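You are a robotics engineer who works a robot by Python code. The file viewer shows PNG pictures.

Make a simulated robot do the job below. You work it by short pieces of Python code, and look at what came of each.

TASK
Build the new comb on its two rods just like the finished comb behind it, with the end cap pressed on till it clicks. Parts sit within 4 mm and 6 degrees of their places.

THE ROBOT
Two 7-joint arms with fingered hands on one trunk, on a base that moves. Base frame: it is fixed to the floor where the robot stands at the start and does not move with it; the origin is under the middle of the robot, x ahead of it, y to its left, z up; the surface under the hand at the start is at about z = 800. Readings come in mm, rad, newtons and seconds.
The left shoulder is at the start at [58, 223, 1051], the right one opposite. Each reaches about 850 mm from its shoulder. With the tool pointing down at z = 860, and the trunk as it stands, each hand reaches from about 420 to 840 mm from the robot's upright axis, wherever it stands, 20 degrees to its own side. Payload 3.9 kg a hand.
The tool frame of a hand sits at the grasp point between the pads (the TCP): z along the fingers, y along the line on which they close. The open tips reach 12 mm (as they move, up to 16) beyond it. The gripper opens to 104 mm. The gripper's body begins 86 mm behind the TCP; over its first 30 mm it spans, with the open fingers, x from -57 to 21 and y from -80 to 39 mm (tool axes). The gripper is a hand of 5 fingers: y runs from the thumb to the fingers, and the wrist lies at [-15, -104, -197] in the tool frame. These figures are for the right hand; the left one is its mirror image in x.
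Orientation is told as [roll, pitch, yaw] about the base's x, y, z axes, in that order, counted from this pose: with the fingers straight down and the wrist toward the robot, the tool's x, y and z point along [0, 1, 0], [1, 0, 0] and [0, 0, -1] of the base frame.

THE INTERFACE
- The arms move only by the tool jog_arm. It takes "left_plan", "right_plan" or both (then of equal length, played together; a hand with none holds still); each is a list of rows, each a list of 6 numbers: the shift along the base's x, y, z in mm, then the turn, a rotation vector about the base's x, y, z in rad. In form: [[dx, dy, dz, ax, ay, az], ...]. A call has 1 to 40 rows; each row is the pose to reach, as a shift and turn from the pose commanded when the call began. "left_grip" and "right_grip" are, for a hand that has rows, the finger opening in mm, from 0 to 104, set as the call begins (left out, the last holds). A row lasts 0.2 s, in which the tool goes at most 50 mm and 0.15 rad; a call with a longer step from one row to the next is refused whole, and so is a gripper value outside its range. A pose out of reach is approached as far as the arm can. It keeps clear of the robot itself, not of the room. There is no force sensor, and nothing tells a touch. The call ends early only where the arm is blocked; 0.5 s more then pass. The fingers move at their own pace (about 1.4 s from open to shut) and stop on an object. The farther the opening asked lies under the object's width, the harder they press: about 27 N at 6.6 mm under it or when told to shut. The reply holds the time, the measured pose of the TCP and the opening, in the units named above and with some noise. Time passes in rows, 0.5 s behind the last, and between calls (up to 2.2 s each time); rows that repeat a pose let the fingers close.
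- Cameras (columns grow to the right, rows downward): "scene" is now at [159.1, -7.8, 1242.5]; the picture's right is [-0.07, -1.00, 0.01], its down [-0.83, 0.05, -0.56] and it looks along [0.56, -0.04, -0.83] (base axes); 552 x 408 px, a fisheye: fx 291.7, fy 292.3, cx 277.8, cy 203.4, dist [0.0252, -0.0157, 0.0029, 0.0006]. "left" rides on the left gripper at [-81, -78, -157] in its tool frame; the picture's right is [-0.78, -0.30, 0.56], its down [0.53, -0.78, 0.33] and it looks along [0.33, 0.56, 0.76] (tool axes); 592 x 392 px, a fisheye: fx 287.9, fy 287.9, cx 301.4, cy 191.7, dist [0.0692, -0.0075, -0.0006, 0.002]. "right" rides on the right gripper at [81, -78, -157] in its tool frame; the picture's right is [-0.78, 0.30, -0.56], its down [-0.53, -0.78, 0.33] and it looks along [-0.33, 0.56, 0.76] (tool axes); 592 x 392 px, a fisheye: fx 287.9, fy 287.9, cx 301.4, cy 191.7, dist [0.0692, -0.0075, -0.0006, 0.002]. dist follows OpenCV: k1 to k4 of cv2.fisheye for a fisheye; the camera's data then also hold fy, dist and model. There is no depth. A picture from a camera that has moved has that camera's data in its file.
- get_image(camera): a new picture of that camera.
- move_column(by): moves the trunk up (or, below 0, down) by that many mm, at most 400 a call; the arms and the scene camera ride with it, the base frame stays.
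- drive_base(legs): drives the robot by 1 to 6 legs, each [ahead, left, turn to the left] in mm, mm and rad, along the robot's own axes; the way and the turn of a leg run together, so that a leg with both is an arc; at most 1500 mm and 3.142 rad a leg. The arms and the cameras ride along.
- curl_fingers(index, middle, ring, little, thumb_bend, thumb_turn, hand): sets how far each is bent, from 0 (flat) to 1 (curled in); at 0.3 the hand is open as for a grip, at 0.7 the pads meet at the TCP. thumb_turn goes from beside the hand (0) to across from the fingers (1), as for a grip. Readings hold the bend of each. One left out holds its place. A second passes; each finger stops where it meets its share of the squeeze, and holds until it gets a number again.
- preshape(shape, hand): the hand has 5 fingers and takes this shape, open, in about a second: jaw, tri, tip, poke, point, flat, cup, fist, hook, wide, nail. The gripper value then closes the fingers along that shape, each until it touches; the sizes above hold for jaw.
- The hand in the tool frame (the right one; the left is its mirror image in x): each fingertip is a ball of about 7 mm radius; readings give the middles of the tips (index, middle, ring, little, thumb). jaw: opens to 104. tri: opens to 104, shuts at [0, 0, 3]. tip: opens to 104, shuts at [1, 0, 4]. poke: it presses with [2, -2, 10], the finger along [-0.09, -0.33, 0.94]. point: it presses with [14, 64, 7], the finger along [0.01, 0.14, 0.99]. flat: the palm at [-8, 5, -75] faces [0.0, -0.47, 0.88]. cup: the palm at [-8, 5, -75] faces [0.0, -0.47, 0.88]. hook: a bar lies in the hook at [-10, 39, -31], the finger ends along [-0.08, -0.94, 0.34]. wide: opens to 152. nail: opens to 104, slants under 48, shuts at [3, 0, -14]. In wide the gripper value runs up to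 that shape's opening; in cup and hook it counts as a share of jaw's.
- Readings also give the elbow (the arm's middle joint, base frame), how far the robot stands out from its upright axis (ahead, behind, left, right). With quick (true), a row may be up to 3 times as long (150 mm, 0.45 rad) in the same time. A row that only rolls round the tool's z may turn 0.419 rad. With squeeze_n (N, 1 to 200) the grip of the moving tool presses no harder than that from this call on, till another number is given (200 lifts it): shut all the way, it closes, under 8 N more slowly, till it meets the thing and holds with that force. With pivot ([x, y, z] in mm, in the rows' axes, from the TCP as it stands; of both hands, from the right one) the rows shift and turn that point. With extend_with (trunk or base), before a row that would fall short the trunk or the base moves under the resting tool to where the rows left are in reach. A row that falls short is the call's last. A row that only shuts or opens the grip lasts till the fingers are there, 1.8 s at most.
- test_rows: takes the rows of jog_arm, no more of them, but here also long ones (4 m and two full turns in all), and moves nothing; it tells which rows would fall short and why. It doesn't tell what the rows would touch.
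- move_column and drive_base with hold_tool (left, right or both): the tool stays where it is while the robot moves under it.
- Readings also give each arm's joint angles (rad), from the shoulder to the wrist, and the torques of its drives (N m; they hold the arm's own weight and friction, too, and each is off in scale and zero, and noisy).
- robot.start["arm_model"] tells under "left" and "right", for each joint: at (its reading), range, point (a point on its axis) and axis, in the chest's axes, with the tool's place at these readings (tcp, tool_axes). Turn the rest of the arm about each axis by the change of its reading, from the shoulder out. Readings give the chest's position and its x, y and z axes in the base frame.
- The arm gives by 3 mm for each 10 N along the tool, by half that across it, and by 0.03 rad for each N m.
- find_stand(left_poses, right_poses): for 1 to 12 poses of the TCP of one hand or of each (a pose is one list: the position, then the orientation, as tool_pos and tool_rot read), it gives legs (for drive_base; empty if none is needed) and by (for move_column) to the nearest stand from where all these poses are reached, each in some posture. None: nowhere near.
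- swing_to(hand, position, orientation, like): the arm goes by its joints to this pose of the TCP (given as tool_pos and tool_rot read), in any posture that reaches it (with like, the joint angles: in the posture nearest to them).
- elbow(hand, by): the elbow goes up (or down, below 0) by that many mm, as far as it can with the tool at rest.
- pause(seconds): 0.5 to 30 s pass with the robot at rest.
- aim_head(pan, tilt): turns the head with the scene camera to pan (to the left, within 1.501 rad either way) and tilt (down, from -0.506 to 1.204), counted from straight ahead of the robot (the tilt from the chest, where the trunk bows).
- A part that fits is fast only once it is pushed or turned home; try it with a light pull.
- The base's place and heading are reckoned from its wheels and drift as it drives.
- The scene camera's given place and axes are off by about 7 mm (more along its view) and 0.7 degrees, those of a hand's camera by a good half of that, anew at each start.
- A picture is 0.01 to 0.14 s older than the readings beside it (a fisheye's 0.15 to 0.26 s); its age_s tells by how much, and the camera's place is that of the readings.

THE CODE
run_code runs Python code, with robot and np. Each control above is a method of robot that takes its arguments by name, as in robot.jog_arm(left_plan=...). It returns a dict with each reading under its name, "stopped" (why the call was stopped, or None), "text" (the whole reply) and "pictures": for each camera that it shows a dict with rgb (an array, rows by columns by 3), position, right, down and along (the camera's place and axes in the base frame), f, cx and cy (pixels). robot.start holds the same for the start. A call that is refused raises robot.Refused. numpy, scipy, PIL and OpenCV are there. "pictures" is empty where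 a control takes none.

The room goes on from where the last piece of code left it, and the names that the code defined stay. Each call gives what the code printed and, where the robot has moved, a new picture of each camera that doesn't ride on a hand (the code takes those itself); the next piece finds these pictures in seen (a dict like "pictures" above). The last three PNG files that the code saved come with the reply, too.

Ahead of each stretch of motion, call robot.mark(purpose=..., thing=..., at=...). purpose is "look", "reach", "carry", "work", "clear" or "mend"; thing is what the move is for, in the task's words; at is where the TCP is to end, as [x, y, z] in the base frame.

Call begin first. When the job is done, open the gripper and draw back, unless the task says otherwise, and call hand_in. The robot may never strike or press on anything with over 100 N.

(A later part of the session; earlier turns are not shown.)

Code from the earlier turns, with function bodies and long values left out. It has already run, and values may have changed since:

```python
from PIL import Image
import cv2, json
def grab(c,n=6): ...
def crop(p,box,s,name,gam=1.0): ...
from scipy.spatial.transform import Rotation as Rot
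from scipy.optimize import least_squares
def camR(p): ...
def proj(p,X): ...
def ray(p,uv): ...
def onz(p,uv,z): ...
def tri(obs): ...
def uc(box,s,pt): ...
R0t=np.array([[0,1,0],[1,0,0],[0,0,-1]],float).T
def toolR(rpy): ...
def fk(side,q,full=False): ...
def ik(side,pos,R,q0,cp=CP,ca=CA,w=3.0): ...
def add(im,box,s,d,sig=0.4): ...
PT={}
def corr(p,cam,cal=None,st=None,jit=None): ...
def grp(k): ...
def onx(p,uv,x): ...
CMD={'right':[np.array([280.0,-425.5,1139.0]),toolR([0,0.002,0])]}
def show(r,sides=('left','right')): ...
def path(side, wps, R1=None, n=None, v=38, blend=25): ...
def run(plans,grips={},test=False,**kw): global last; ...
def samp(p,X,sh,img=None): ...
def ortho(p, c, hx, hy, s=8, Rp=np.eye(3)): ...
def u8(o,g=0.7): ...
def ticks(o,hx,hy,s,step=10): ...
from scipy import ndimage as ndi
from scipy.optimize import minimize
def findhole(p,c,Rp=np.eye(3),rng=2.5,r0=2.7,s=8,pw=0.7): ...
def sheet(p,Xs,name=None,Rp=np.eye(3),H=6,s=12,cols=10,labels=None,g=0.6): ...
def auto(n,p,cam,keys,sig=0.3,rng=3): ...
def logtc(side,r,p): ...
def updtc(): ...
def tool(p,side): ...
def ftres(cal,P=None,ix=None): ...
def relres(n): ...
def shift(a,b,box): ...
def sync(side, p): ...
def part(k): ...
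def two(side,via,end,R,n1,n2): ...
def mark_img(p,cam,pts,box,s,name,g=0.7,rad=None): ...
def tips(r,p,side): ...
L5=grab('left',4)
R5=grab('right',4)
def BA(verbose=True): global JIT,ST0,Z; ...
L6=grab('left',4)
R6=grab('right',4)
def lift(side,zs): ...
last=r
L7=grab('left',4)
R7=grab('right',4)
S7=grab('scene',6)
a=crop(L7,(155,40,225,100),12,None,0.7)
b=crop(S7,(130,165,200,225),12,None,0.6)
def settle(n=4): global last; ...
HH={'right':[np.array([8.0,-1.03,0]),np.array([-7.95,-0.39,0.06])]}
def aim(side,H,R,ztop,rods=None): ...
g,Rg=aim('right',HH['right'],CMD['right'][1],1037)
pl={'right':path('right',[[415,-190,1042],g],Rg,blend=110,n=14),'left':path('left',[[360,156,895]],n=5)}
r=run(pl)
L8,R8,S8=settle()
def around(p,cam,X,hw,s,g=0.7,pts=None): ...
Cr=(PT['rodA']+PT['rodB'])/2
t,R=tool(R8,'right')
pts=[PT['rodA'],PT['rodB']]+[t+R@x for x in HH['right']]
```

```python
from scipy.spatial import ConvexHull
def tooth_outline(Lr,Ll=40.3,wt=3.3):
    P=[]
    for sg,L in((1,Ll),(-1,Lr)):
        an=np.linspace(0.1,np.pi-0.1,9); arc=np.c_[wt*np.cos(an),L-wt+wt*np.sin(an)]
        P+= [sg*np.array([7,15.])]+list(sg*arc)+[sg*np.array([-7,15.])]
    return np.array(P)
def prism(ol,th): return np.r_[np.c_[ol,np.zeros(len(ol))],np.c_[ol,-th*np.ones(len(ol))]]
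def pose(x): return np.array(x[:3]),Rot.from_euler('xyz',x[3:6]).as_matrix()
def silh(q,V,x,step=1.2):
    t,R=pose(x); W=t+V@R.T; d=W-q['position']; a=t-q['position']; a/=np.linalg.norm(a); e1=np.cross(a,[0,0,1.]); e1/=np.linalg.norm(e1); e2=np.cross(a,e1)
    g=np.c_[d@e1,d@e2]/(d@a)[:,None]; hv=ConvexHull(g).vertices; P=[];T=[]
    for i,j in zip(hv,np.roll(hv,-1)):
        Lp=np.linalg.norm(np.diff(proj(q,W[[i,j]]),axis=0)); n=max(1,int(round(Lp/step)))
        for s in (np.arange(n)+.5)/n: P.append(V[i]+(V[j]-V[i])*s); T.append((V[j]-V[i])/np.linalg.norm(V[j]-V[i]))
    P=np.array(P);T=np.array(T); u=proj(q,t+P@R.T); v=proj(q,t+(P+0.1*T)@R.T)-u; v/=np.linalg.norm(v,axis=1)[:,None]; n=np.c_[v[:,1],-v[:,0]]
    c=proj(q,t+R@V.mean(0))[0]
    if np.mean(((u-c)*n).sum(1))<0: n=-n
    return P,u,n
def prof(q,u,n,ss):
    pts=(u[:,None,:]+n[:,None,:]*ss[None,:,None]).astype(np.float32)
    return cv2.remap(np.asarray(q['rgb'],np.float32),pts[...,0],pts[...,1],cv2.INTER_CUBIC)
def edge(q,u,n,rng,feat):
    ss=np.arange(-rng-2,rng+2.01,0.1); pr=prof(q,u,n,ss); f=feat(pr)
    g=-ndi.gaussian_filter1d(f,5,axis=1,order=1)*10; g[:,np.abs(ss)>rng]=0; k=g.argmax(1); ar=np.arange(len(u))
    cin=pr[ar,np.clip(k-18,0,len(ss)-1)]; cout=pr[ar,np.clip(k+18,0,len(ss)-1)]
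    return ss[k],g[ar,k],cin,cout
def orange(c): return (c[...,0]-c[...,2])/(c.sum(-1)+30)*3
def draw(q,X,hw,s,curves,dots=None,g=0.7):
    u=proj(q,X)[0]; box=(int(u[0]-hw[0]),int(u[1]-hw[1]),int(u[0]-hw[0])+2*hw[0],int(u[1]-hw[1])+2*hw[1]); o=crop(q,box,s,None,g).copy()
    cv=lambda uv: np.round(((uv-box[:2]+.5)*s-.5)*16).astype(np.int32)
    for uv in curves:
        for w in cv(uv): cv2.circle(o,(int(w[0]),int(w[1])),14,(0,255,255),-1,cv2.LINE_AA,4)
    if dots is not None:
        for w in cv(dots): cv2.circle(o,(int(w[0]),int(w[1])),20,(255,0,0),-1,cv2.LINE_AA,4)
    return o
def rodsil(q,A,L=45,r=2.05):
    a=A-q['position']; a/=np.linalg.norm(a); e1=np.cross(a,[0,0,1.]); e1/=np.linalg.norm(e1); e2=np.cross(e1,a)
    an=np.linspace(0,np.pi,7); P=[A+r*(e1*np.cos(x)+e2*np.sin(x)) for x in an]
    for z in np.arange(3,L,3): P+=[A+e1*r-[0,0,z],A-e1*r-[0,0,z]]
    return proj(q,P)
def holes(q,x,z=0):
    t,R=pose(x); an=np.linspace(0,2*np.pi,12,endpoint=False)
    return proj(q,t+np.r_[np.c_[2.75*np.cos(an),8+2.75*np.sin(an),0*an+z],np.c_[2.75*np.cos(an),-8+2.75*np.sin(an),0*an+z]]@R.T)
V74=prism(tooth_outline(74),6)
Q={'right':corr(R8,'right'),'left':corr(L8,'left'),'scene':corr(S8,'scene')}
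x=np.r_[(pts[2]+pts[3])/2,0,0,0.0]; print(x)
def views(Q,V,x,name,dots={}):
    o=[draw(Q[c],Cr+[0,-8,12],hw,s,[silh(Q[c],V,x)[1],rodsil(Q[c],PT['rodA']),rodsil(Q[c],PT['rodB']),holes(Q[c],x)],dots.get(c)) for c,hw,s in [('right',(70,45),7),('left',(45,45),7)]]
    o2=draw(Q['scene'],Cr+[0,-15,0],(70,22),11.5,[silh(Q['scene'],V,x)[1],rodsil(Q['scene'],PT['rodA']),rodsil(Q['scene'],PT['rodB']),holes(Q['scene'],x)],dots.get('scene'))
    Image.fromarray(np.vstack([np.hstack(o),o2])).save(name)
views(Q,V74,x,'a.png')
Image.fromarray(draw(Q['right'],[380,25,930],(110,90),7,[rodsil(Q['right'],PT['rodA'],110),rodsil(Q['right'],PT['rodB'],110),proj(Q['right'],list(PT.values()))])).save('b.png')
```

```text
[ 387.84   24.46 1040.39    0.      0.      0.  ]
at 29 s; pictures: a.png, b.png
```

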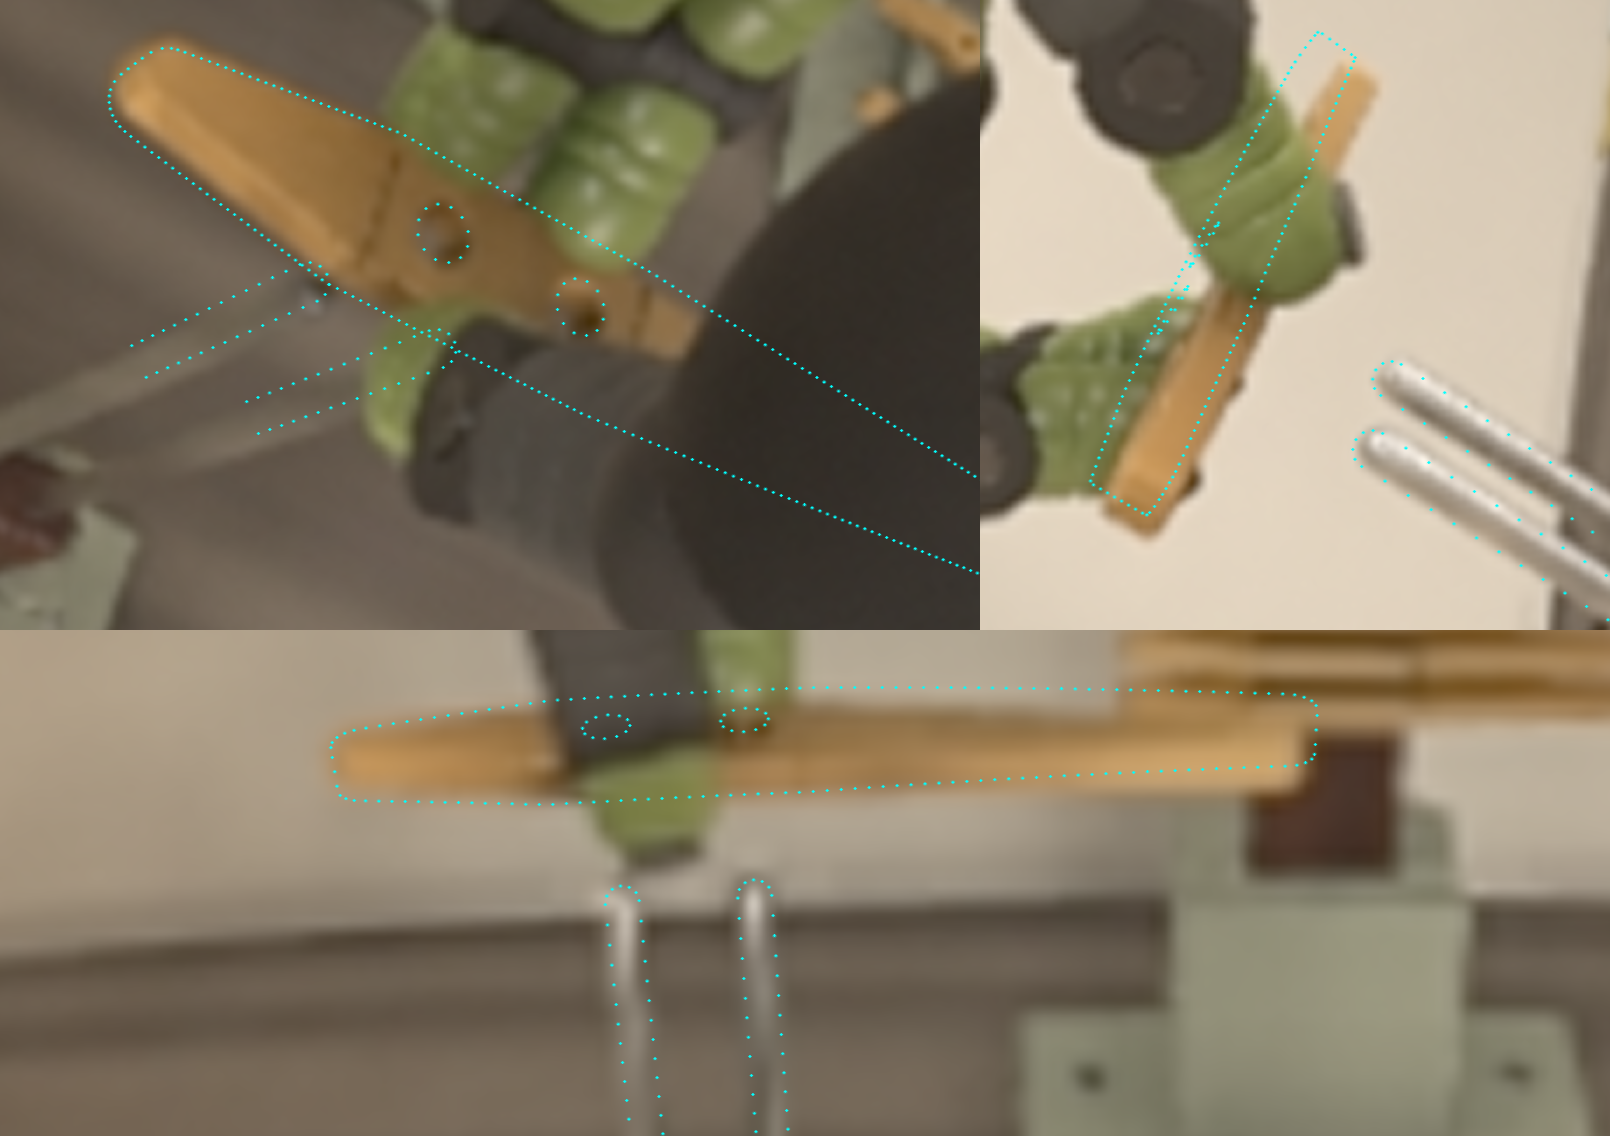

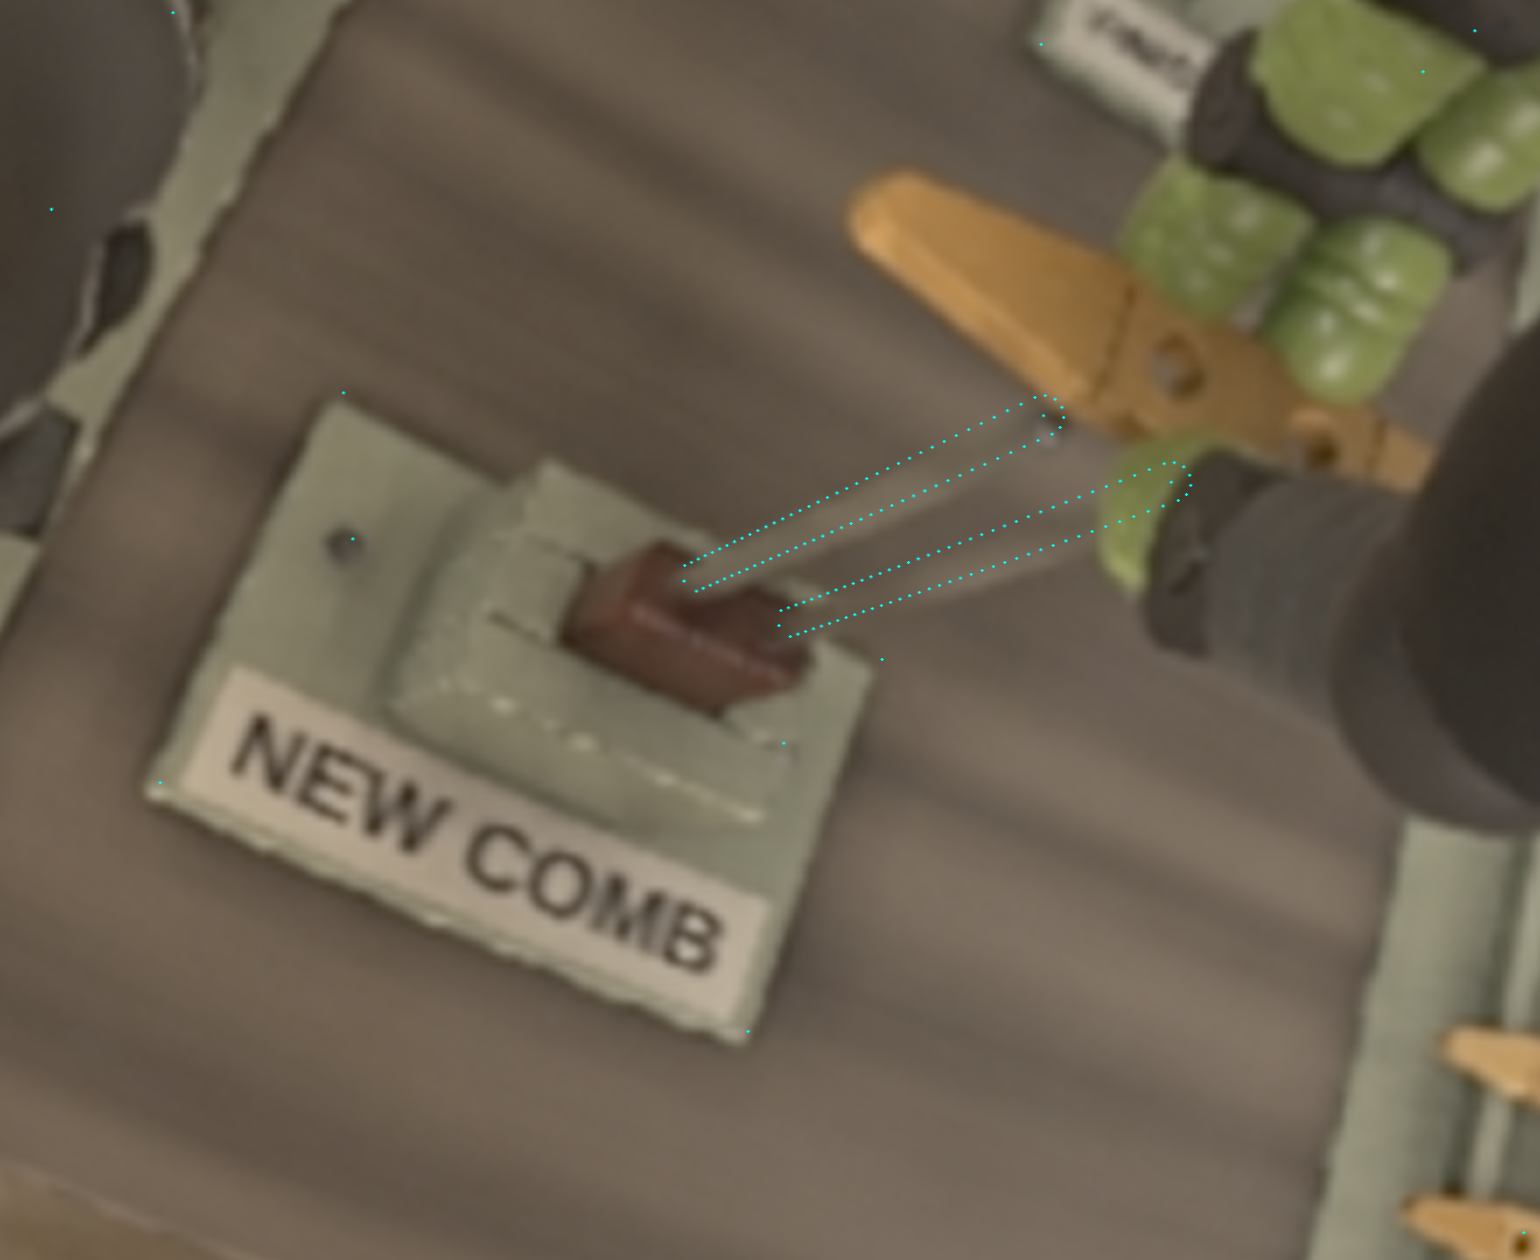

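```python
def rodframe(q,A):
    a=A-q['position']; a[2]=0; a/=np.linalg.norm(a); e=np.array([-a[1],a[0],0]) # e: to the left as seen
    return np.c_[[0,0,1.],e,np.cross([0,0,1.],e)],e
def rodview(q,A,z0,z1,hw=7,s=12):
    Rp,e=rodframe(q,A); return ortho(q,[A[0],A[1],(z0+z1)/2],(z1-z0)/2,hw,s,Rp)
T=[]
for c in ['right','left','scene']:
    for k in ['rodA','rodB']:
        o=rodview(Q[c],PT[k],935,1045); m=o[400:].mean(); o=np.clip((o-m)*(3 if c=='right' else 1.5)+120,0,255).astype(np.uint8).copy()
        for dx in(-2,2): 
            for y in range(0,o.shape[0],24): cv2.circle(o,(84+dx*12,y),1,(0,255,255),-1)
        cv2.line(o,(0,int((1045-PT[k][2]-2)*12)),(40,int((1045-PT[k][2]-2)*12)),(0,255,255))
        T.append(o)
Image.fromarray(np.hstack(T)).save('a.png')
mark_img(L8,'left',list(PT.values()),(0,0,592,392),2.6,'b.png');
u=proj(Q['right'],[380,25,930])[0]; print(int(u[0]-110),int(u[1]-90))
```

```text
120 185
at 29 s; pictures: a.png, b.png
```

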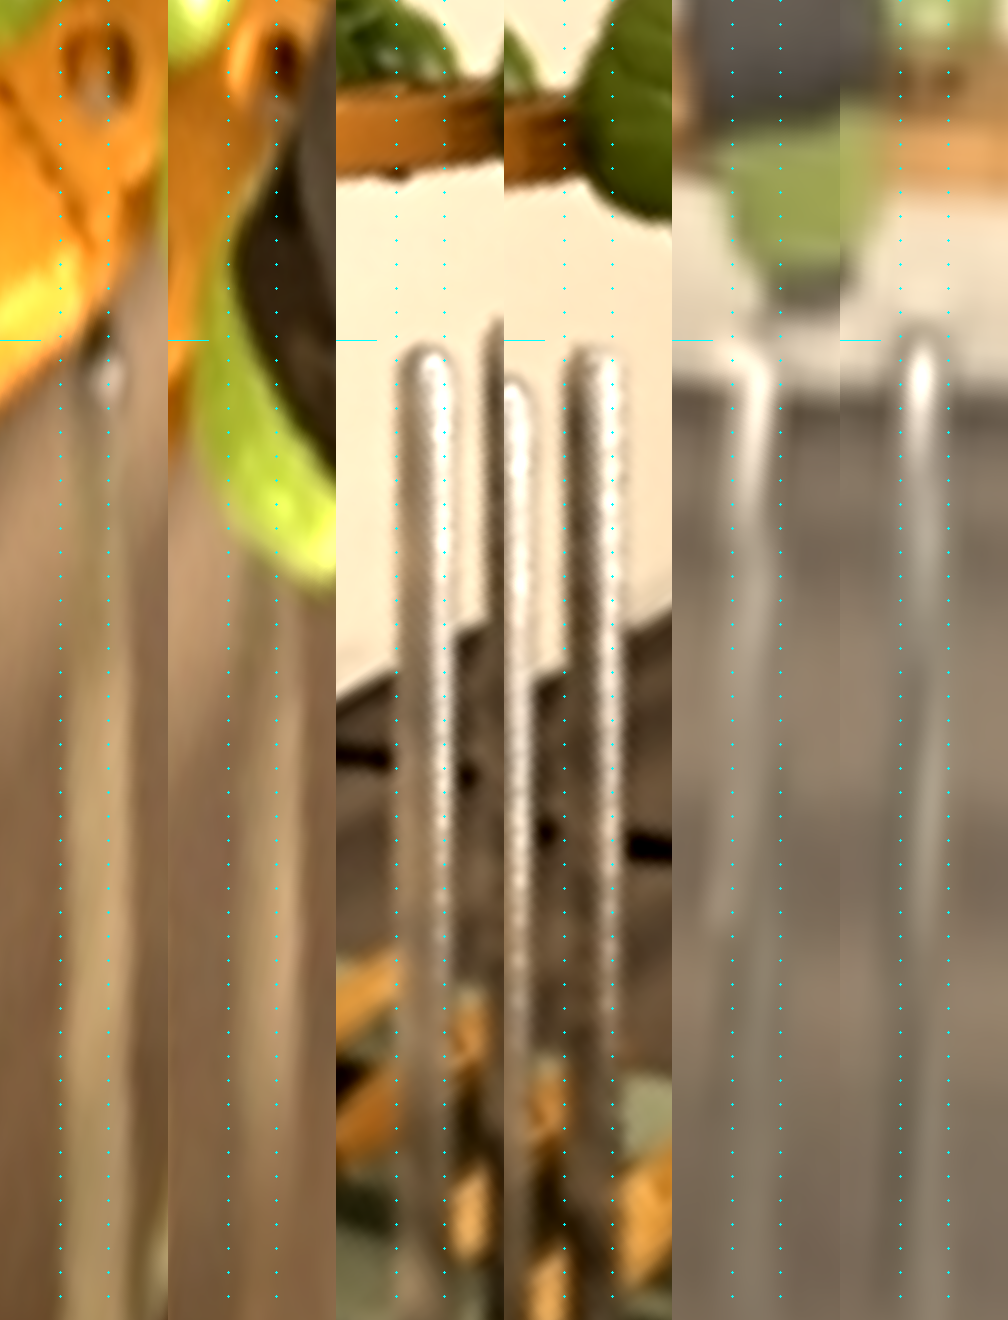

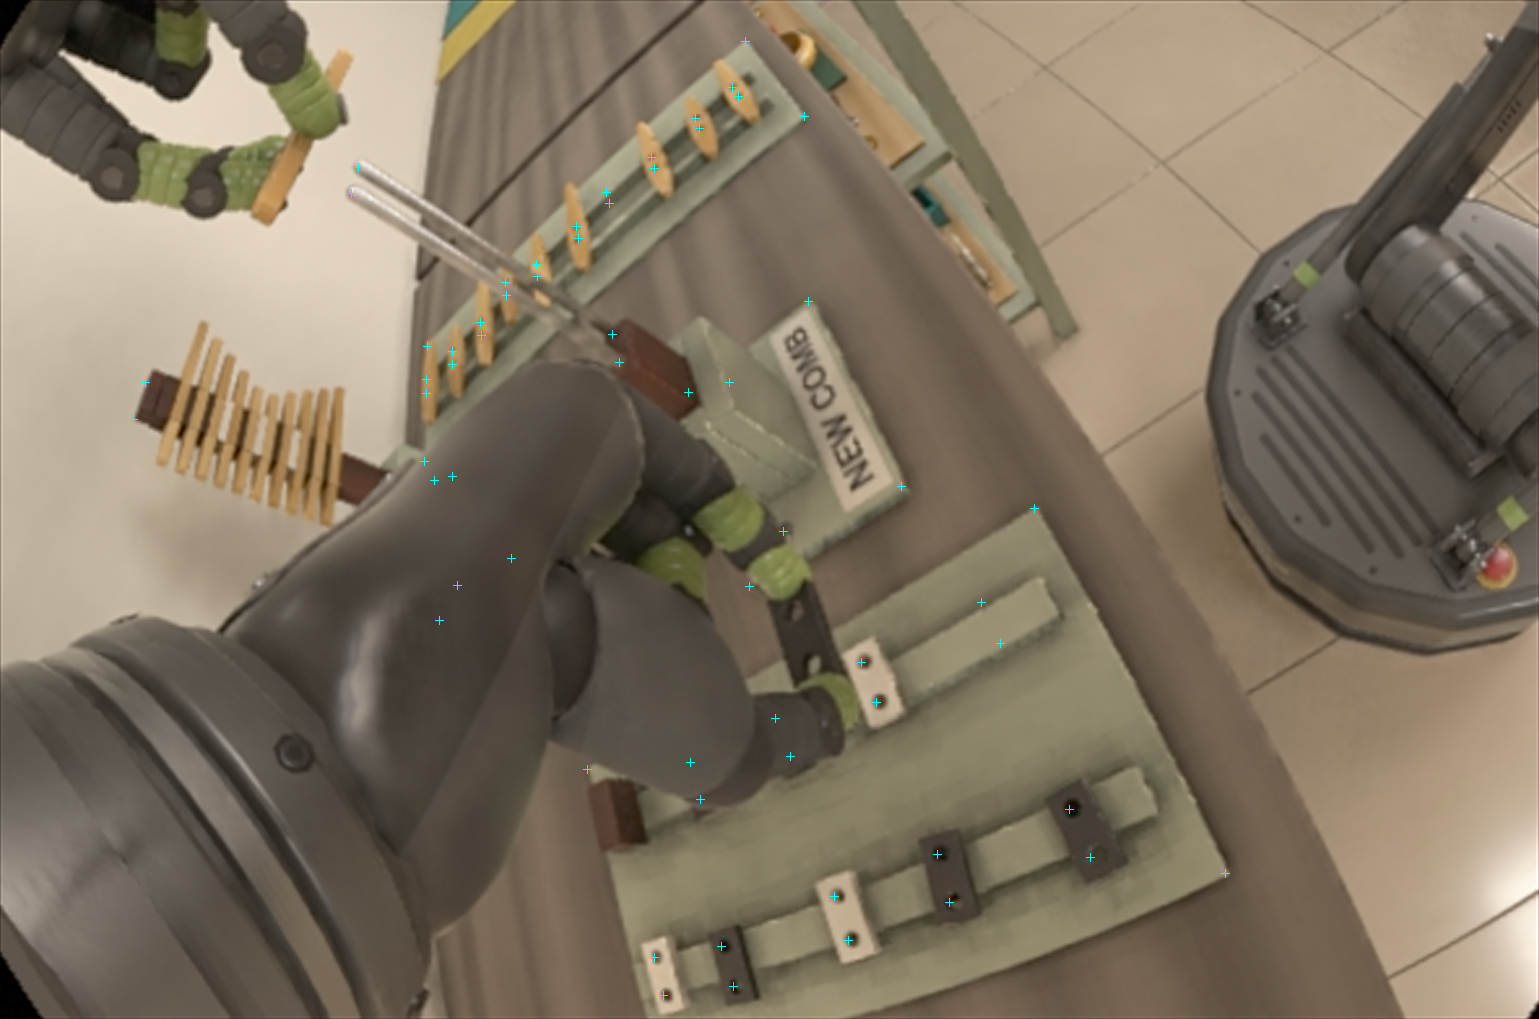

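```python
def rodline(q,A,z0,z1,r=2.35,rng=3):
    s=12; o=np.sqrt(np.clip(rodview(q,A,z0,z1,7,s),1,255)); o=ndi.gaussian_filter(o,(18,0,0))
    g=np.linalg.norm(ndi.gaussian_filter1d(o,2.5,axis=1,order=1),axis=2); g=np.sqrt(g).mean(0)
    cs=np.arange(-rng,rng,0.05); xs=7-(np.arange(len(g))+.5)/s
    sc=np.interp(-(cs+r),-xs,g)*np.interp(-(cs-r),-xs,g); w=np.clip(sc-sc.max()*0.9,0,None); lab,_=ndi.label(w>0); w*=lab==lab[sc.argmax()]
    c=(w*cs).sum()/w.sum(); e=rodframe(q,A)[1]; X=np.array([A[0],A[1],(z0+z1)/2])
    u=proj(q,[X+c*e,X+c*e+[0,0,1]]); d=u[1]-u[0]; d/=np.linalg.norm(d)
    return c,(X,u[0],np.array([d[1],-d[0]]))
def rodtop(q,A,c=0):
    s=12; e=rodframe(q,A)[1]; o=np.sqrt(np.clip(rodview(q,A+c*e,A[2]-4,A[2]+8,1.6,s),1,255))
    bg=o[:20].mean((0,1)); d=np.linalg.norm(o-bg,axis=2).mean(1); d=ndi.gaussian_filter1d(d,2); k=np.argmax(d>0.5*d[50:110].max())
    z=A[2]+8-(k+.5)/s; X=A+[0,0,2]; u=proj(q,[[*(A+c*e)[:2],z],[*(A+c*e)[:2],z+1]]); dd=u[1]-u[0]
    return z,(X,u[0],dd/np.linalg.norm(dd))
for c,zs in [('right',[(940,965),(965,990)]),('left',[(996,1012),(960,985)]),('scene',[(1003,1013),(960,1000)])]:
    for k in ['rodA','rodB']:
        print(c,k,[round(rodline(Q[c],PT[k],*z)[0],2) for z in zs],round(rodtop(Q[c],PT[k],rodline(Q[c],PT[k],*zs[0])[0])[0],2))
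def jq(q,j):
    o=dict(q); o['position']=q['position']+j[:3]; o['R']=Rot.from_rotvec(j[3:]*1e-3).as_matrix()@q['R']; return o
def edges_tooth(q,V,x,rng,ymin=0):
    P,u,n=silh(q,V,x); s,g,ci,co=edge(q,u,n,rng,orange)
    dirc=ci-co; dirc/=np.linalg.norm(dirc,axis=1)[:,None]+1e-6
    s2,g2,ci,co=edge(q,u+n*s[:,None],n,1.0,lambda pr:(pr*dirc[:,None,:]).sum(-1))
    ok=(orange(ci)>0.5)&(orange(ci)-orange(co)>0.22)&(co[:,1]<co[:,0]*1.0)&(ci[:,1]<ci[:,0]*0.88)&(co.sum(1)>200)&(np.abs(P[:,1])>ymin)&(np.abs(s)<rng-0.05)&(g2>6)
    return P[ok],(u+n*(s+s2)[:,None])[ok],n[ok]
def fit(Q,V,x0,stat,lines,edgefn,rngs=(4,2.5,1.5,1.5),js={},hobs={},prior=[4,4,4,.04,.08,.05],xp=None,verbose=True):
    cams=list(Q); J=np.zeros((len(cams),6)); x=np.array(x0,float); xp=x.copy() if xp is None else xp
    for rng in rngs:
        E={c:edgefn(c,jq(Q[c],J[i]),x,rng) for i,c in enumerate(cams)}
        def f(v,det=False):
            t,R=pose(v[:6]); res=[(v[:6]-xp)/prior]; D={}
            for i,c in enumerate(cams):
                j=v[6+6*i:12+6*i]; q=jq(Q[c],j); res.append(j/js.get(c,[1,1,1,2.5,2.5,2.5] if c!='scene' else [.3,.3,.3,.7,.7,.7]))
                for X,uv,sg in stat.get(c,[]): res.append((proj(q,X)[0]-uv)/sg); D.setdefault(c+' stat',[]).append(res[-1]*sg)
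                for (X,uv,n),sg in lines.get(c,[]): res.append([(proj(q,X)[0]-uv)@n/sg]); D.setdefault(c+' line',[]).append(res[-1][0]*sg)
                for X,uv,sg in hobs.get(c,[]): res.append((proj(q,t+R@X)[0]-uv)/sg); D.setdefault(c+' hole',[]).append(res[-1]*sg)
                P,u,n=E[c]
                if len(P): e=((proj(q,t+P@R.T)-u)*n).sum(1); res.append(e/0.7); D[c+' edge']=[len(P),e.mean(),e.std()]
            return D if det else np.concatenate(res)
        s=least_squares(f,np.r_[x,J.ravel()],loss='soft_l1',f_scale=0.8,x_scale=np.r_[1,1,1,.01,.01,.01,np.ones(J.size)]); x=s.x[:6]; J=s.x[6:].reshape(-1,6)
    sd=np.sqrt(np.diag(np.linalg.inv(s.jac.T@s.jac)))[:6]
    if verbose:
        for k,v in f(s.x,True).items(): print('  ',k,np.array(v).ravel())
        print('   J',J.ravel())
    print('part',x[:3],'off',x[:2]-Cr[:2],'deg',np.degrees(x[3:]),'sd',sd[:3],np.degrees(sd[3:]))
    return x,{c:jq(Q[c],J[i]) for i,c in enumerate(cams)},{c:E[c][1] for c in cams},J
def tooth_model(Lr,th=5.6): return prism(tooth_outline(Lr),th)
stat={'right':[(PT[k],uc((120,185),7,v),0.6) for k,v in {'nSL':(344,545),'nFL':(333,397),'nFR':(873,668),'nNL':(148,790),'nNR':(738,1038)}.items()],
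      'left':[(PT[k],proj(Q['left'],findhole(Q['left'],PT[k],rng=3)[0])[0],0.4) for k in['B1a','B1b','A2a','A2b','A0b','A4b']]}
lines={'right':[(rodline(Q['right'],PT[k],*z)[1],0.3) for k in('rodA','rodB') for z in[(940,965),(965,990)]],
       'left':[(rodline(Q['left'],PT[k],996,1012)[1],0.2) for k in('rodA','rodB')]+[(rodtop(Q['left'],PT[k],-0.5)[1],0.3) for k in('rodA','rodB')],
       'scene':[(rodline(Q['scene'],PT[k],1003,1013)[1],0.3) for k in('rodA','rodB')]}
V=tooth_model(74)
hobs={'right':[(np.array([0,8,0.]),proj(Q['right'],findhole(Q['right'],pts[2])[0])[0],0.3)]}
xf,Qf,dots,J=fit(Q,V,x+[1,0,-2,0.02,0,0],stat,lines,lambda c,q,x,r:edges_tooth(q,V,x,r,16),hobs=hobs)
views(Qf,V,xf,'a.png',dots)
```

```text
right rodA [np.float64(-1.23), np.float64(-1.31)] 1018.85
right rodB [np.float64(-1.42), np.float64(-1.7)] 1015.1
left rodA [np.float64(-2.98), np.float64(-0.17)] 1016.18
left rodB [np.float64(-0.24), np.float64(2.02)] 1015.93
scene rodA [np.float64(0.76), np.float64(1.1)] 1016.35
scene rodB [np.float64(-0.0), np.float64(0.9)] 1018.43
   right stat [-0.03  0.02  0.26  0.18  0.25 -0.17  0.29  0.    0.24  0.28]
   right line [-0.04 -0.08 -0.01  0.21]
   right hole [-0.18 -0.05]
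   left stat [ 0.   -0.03  0.02  0.12 -0.09  0.04 -0.   -0.07 -0.01 -0.14  0.02  0.02]
   left line [ 3.18 -0.46 -0.36  0.1 ]
   left edge [71.   -0.08  0.4 ]
   scene line [-0.21  0.34]
   scene edge [89.    0.13  0.28]
   J [ 1.76  1.21 -1.19 -6.06 -0.67  1.22  0.85 -0.05  0.67  0.7  -0.4  -0.7  -0.03 -0.27 -0.08 -0.51  0.16 -0.27]
part [ 390.63   23.93 1037.54] off [ 1.51 -0.88] deg [ 1.58 -0.54 -0.73] sd [0.47 0.51 0.25] [0.15 1.06 0.24]
at 29 s; pictures: a.png
```

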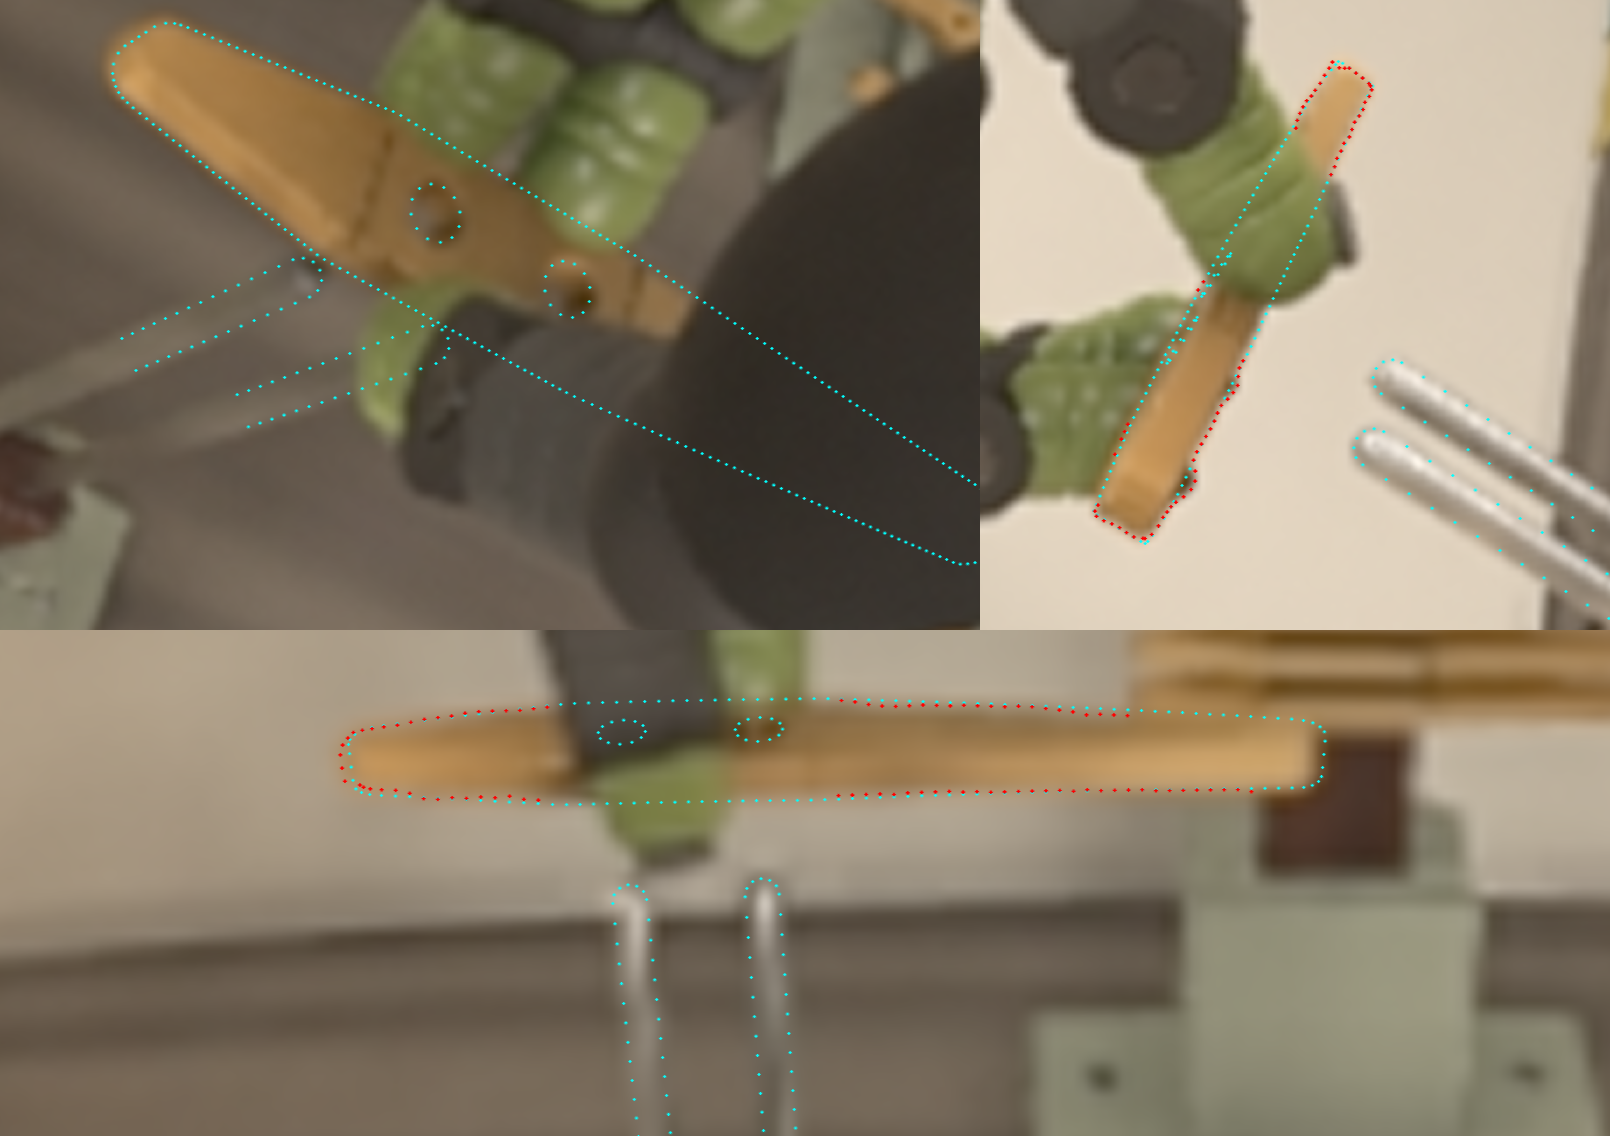

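```python
def rodline(q,As,z0,z1,r=2.3,rng=2.0):
    s=12; cs=np.arange(-rng,rng,0.05); sc=0
    for A in As:
        o=np.sqrt(np.clip(rodview(q,A,z0,z1,7,s),1,255)); o=ndi.gaussian_filter(o,(18,0,0))
        g=np.linalg.norm(ndi.gaussian_filter1d(o,2.5,axis=1,order=1),axis=2); g=np.sqrt(g).mean(0); xs=7-(np.arange(len(g))+.5)/s
        sc=sc+np.interp(-(cs+r),-xs,g)*np.interp(-(cs-r),-xs,g)
    w=np.clip(sc-sc.max()*0.9,0,None); lab,_=ndi.label(w>0); w*=lab==lab[sc.argmax()]
    c=(w*cs).sum()/w.sum(); out=[]
    for A in As:
        e=rodframe(q,A)[1]; X=np.array([A[0],A[1],(z0+z1)/2]); u=proj(q,[X+c*e,X+c*e+[0,0,1]]); d=u[1]-u[0]; d/=np.linalg.norm(d)
        out.append((X,u[0],np.array([d[1],-d[0]])))
    return c,out
import matplotlib; matplotlib.use('Agg'); import matplotlib.pyplot as plt
fig,ax=plt.subplots(2,3,figsize=(16,8))
for i,(c,z) in enumerate([('right',(945,985)),('left',(998,1011)),('scene',(960,1000))]):
    for j,k in enumerate(['rodA','rodB']):
        o=rodview(Q[c],PT[k],*z).mean(0); xs=7-(np.arange(len(o))+.5)/12
        for m,col in enumerate('rgb'): ax[j,i].plot(xs,o[:,m],col)
        ax[j,i].invert_xaxis(); ax[j,i].grid(); ax[j,i].set_title(c+k); ax[j,i].set_xticks(range(-7,8))
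plt.tight_layout(); plt.savefig('b.png'); plt.close()
```

```text
Traceback (most recent call last):
  File "code29", line 14, in <module>
    import matplotlib; matplotlib.use('Agg'); import matplotlib.pyplot as plt
    ^^^^^^^^^^^^^^^^^
ModuleNotFoundError: No module named 'matplotlib'
at 29 s; pictures: none, as the robot has not moved
```

```python
def profplot(q,A,z0,z1):
    o=rodview(q,A,z0,z1).mean(0); im=np.full((330,504,3),255,np.uint8)
    for v in range(-7,8): cv2.line(im,((7-v)*36,0),((7-v)*36,329),(0,0,0) if v==0 else (210,210,210))
    lo,hi=o.min(),o.max()
    for m,col in enumerate([(255,0,0),(0,160,0),(0,0,255)]):
        cv2.polylines(im,[np.c_[np.arange(len(o))*3+1,290-(o[:,m]-lo)/(hi-lo)*280].astype(np.int32)],False,col,1,cv2.LINE_AA)
    im[295:]=np.clip((np.repeat(o,3,0)-lo)/(hi-lo)*255,0,255)[None]
    return im
Image.fromarray(np.vstack([np.hstack([profplot(Q[c],PT[k],*z) for c,z in[('right',(945,985)),('left',(998,1011)),('scene',(960,1000))]]) for k in('rodA','rodB')])).save('b.png')
RODS=lambda:[PT['rodA'],PT['rodB']]
for c,zs in [('right',[(940,965),(965,990)]),('left',[(998,1011),(960,985)]),('scene',[(1003,1013),(960,1000)])]: print(c,[rodline(Q[c],RODS(),*z)[0] for z in zs])
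def edges_tooth(q,V,x,rng,ok0):
    P,u,n=silh(q,V,x); s,g,ci,co=edge(q,u,n,rng,orange)
    dirc=ci-co; dirc/=np.linalg.norm(dirc,axis=1)[:,None]+1e-6
    s2,g2,ci,co=edge(q,u+n*s[:,None],n,1.2,lambda pr:(pr*dirc[:,None,:]).sum(-1))
    ok=(orange(ci)>0.5)&((orange(ci)-orange(co)>0.22)|(co.sum(1)<0.45*ci.sum(1)))&(co[:,1]<co[:,0]*1.0)&(ci[:,1]<ci[:,0]*0.88)&ok0(P,co)&(np.abs(s)<rng-0.05)&(g2>6)
    return P[ok],(u+n*(s+s2)[:,None])[ok],n[ok]
OK={'right':lambda P,co:P[:,1]>17,'left':lambda P,co:(co.sum(1)>400),'scene':lambda P,co:(np.abs(P[:,1])>17)}
def tooth_model(Lr,th=5.6): return prism(tooth_outline(Lr,40.0),th)
V=tooth_model(74)
lines={'right':[(l,0.3) for z in[(940,965),(965,990)] for l in rodline(Q['right'],RODS(),*z)[1]],
       'left':[(l,0.2) for l in rodline(Q['left'],RODS(),998,1011)[1]]+[(rodtop(Q['left'],PT[k],-0.5)[1],0.3) for k in('rodA','rodB')],
       'scene':[(l,0.5) for l in rodline(Q['scene'],RODS(),1003,1013)[1]]}
xf,Qf,dots,J=fit(Q,V,xf,stat,lines,lambda c,q,x,r:edges_tooth(q,V,x,r,OK[c]),hobs=hobs,rngs=(2.5,2,2))
views(Qf,V,xf,'a.png',dots)
```

```text
right [np.float64(-1.2955263939301283), np.float64(-1.441594714762445)]
left [np.float64(-0.2426536210037347), np.float64(-0.23828323817168037)]
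scene [np.float64(0.6256684114744957), np.float64(1.0454593006551174)]
   right stat [ 0.03  0.11  0.33  0.26  0.39 -0.05  0.32  0.09  0.36  0.44]
   right line [ 0.18 -0.03  0.32  0.1 ]
   right hole [-0.57 -0.29]
   right edge [67.    0.14  0.35]
   left stat [-0.07 -0.   -0.06  0.17 -0.08  0.05  0.   -0.04 -0.09 -0.19  0.11  0.1 ]
   left line [-0.08 -0.05 -0.41  0.05]
   left edge [73.   -0.06  0.42]
   scene line [-0.14 -0.14]
   scene edge [102.     0.02   0.38]
   J [ 1.54  0.45 -1.35 -3.94 -1.45  1.99  0.65  0.08  0.65  0.62 -1.12 -1.61 -0.02 -0.24 -0.15 -0.49  0.26 -0.25]
part [ 390.41   24.02 1037.58] off [ 1.29 -0.79] deg [ 1.52  0.02 -0.92] sd [0.32 0.4  0.23] [0.15 1.14 0.23]
at 29 s; pictures: b.png, a.png
```

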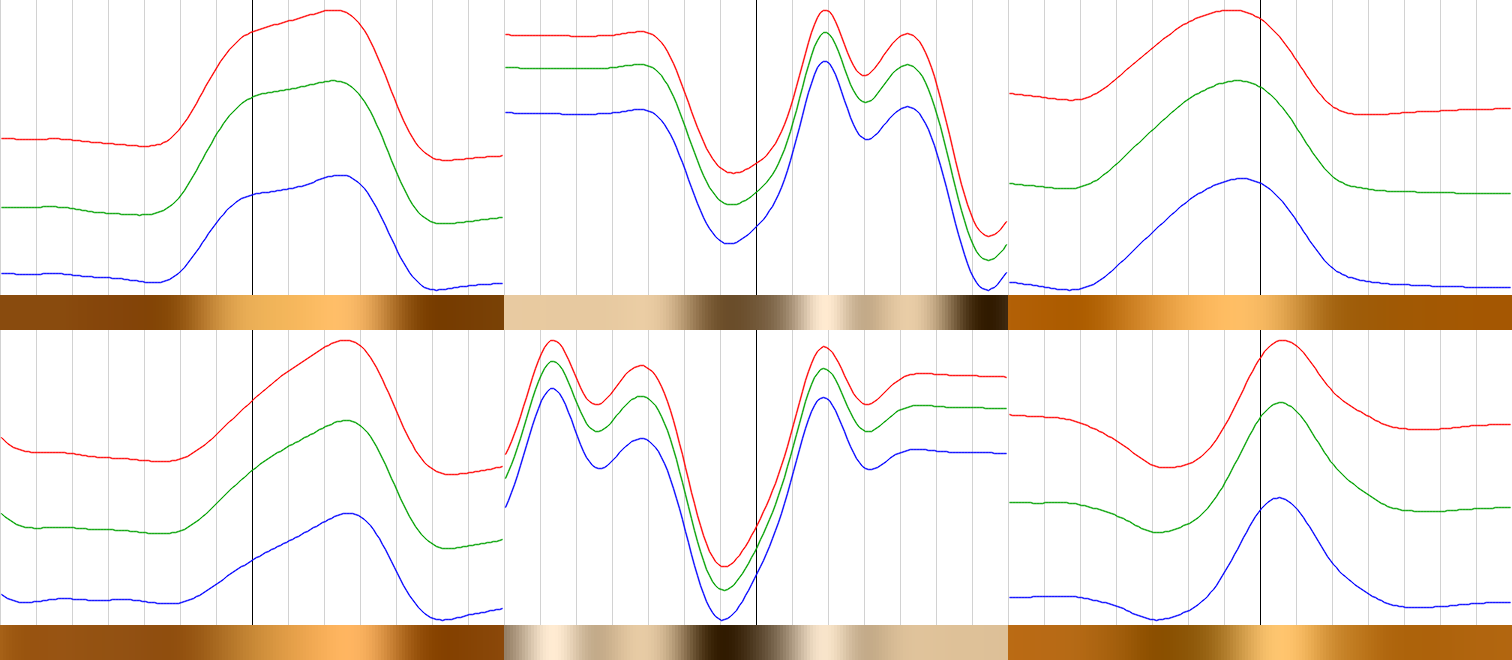

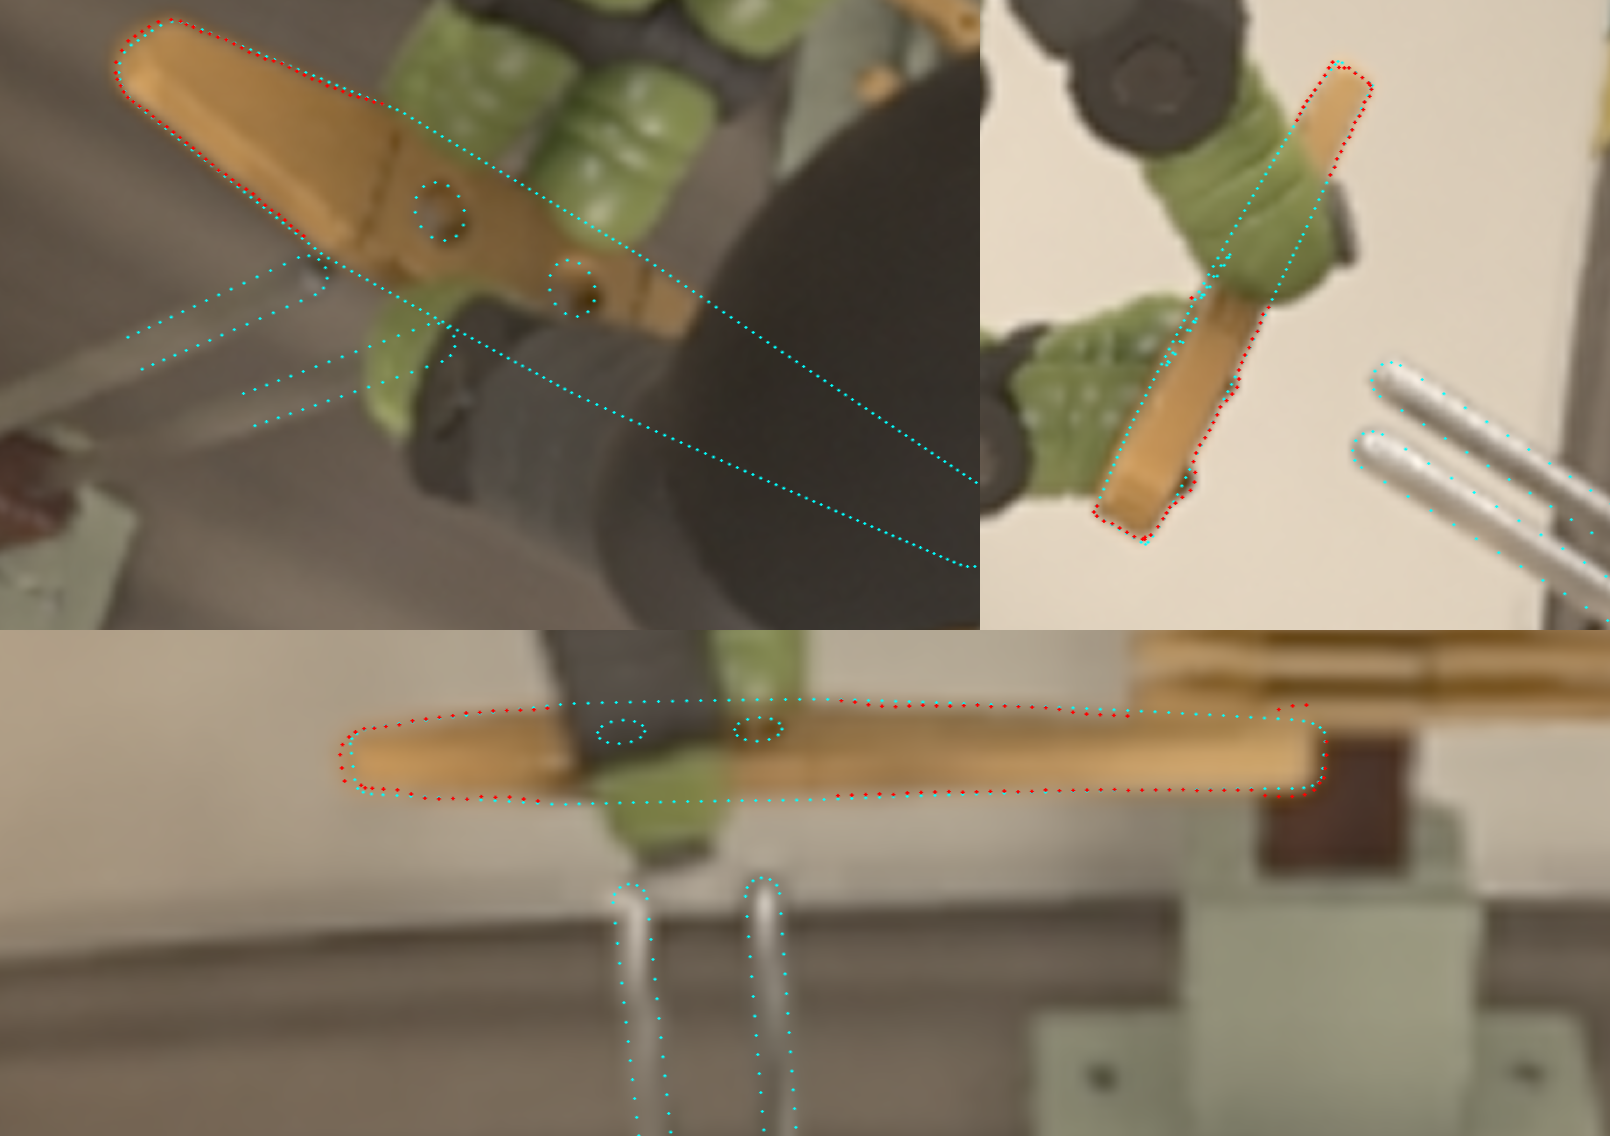

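```python
def shiftplan(side,d,drot=(0,0,0),n=2):
    p,R=CMD[side]; d=np.array(d,float); out=[]
    for i in range(1,n+1):
        u=i/n; w=min(1,u*1.6)
        out.append((p+d*[w,w,u],Rot.from_rotvec(np.radians(drot)*w).as_matrix()@R))
    return out
robot.mark(purpose='carry',thing='first tooth',at=[389.0,25.0,1027.0])
r=run({'right':shiftplan('right',[-1.2,0.9,-11.5],(-1.5,0,0.9),3)})
L9,R9,S9=settle(); show(last,['right']); sync('right',R9)
def track(pa,pb,cam,X,hw=7):
    # where static point X of picture pa (corrected camera) lies in pb: local patch alignment
    ua=proj(pa,X)[0]; ub=proj(pb,X)[0]
    A=cv2.getRectSubPix(pa['rgb'].mean(2).astype(np.float32),(2*hw+1,2*hw+1),tuple(map(float,ua)))
    def f(d):
        B=cv2.getRectSubPix(pb['rgb'].mean(2).astype(np.float32),(2*hw+1,2*hw+1),tuple(map(float,ub+d)))
        return 1-np.corrcoef(A.ravel(),B.ravel())[0,1]
    g=[(f(np.array([i,j])),i,j) for i in np.arange(-3,3.1,1) for j in np.arange(-3,3.1,1)]; _,i,j=min(g)
    s=minimize(f,[i,j],method='Nelder-Mead',options={'initial_simplex':np.array([[i,j],[i+.4,j],[i,j+.4]]),'xatol':.02,'fatol':1e-5})
    return ub+s.x,1-s.fun
REF={'right':Qf['right'],'left':Qf['left'],'scene':Qf['scene']}
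RP={'right':[PT['nSL'],PT['nFL'],PT['nNL'],PT['nNR'],[349,55,809],[349,0,809]],'left':[PT['A2a'],PT['A2b'],PT['A0b'],PT['kNL'],PT['kNR'],PT['kTNL'],PT['nNR'],[349,25,809],[619,-40,1006]],'scene':[PT['nSL'],PT['nSR'],[349,55,809],[349,0,809],PT['nfSL'],PT['nfSR'],PT['kFL'],PT['kNR']]}
def statics(Q,REF=REF,RP=RP):
    out={}
    for c in Q:
        out[c]=[]
        for X in RP[c]:
            X=np.array(X,float); uv,cc=track(REF[c],Q[c],c,X)
            if cc>0.9: out[c].append((X,uv,0.3))
    return out
def look_tooth(Ls,Rs,Ss,V,x0,name='a.png',zr=[(965,990)],rngs=(3,2,1.5)):
    Q={'right':corr(Rs,'right'),'left':corr(Ls,'left'),'scene':corr(Ss,'scene')}
    stat=statics(Q); cl,ll=rodline(Q['left'],RODS(),998,1011)
    lines={'left':[(l,0.2) for l in ll],'right':[(l,0.3) for z in zr for l in rodline(Q['right'],RODS(),*z,r=2.45,rng=2.6)[1]]}
    xf,Qf,dots,J=fit(Q,V,x0,stat,lines,lambda c,q,x,r:edges_tooth(q,V,x,r,OK[c]),rngs=rngs)
    views(Qf,V,xf,name,dots); return xf,Qf
xf2,Qf2=look_tooth(L9,R9,S9,V,xf+[-1.2,0.9,-11.5,-0.026,0,0.016])
```

```text
t 30.6 stopped None
right [389.8, 26.1, 1027.2] [-0.02, -0.049, -0.027] gap 9.6 tips [[9.9, 11.6, 4.6], [-8.0, 12.3, 3.4]] [-1.1, -11.8, 3.2] q [2.086, 0.232, -1.419, 1.733, -1.897, 1.721, -1.676]
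right at [ 389.11   25.61 1027.38] err [ 1.77  0.31 -1.57] rot err [ 6.81  3.75 -0.09]
   right stat [ 0.02  0.01  0.02  0.03  0.18  0.16  0.11  0.01 -0.09 -0.08]
   right line [0.15 0.17]
   right edge [67.    0.26  0.34]
   left stat [ 0.16 -0.09  0.18  0.05 -0.25  0.2  -0.06 -0.03  0.05 -0.05 -0.06  0.02 -0.28  0.19  0.07 -0.07  0.02 -0.1 ]
   left line [-0.07 -0.05]
   left edge [68.    0.01  0.25]
   scene stat [-0.    0.05  0.04  0.01  0.    0.01  0.    0.01  0.01  0.03 -0.01  0.03 -0.02 -0.16 -0.03  0.02]
   scene edge [109.    -0.01   0.58]
   J [-0.16  0.79  0.36 -1.92 -0.54  0.77  0.54  0.06  0.71  0.92 -1.81 -1.49 -0.03 -0.2  -0.12 -0.5   0.25 -0.21]
part [ 389.45   25.99 1025.55] off [0.33 1.19] deg [ 0.16  2.31 -0.25] sd [0.27 0.32 0.23] [0.15 1.12 0.21]
at 31 s; pictures: scene, a.png
```

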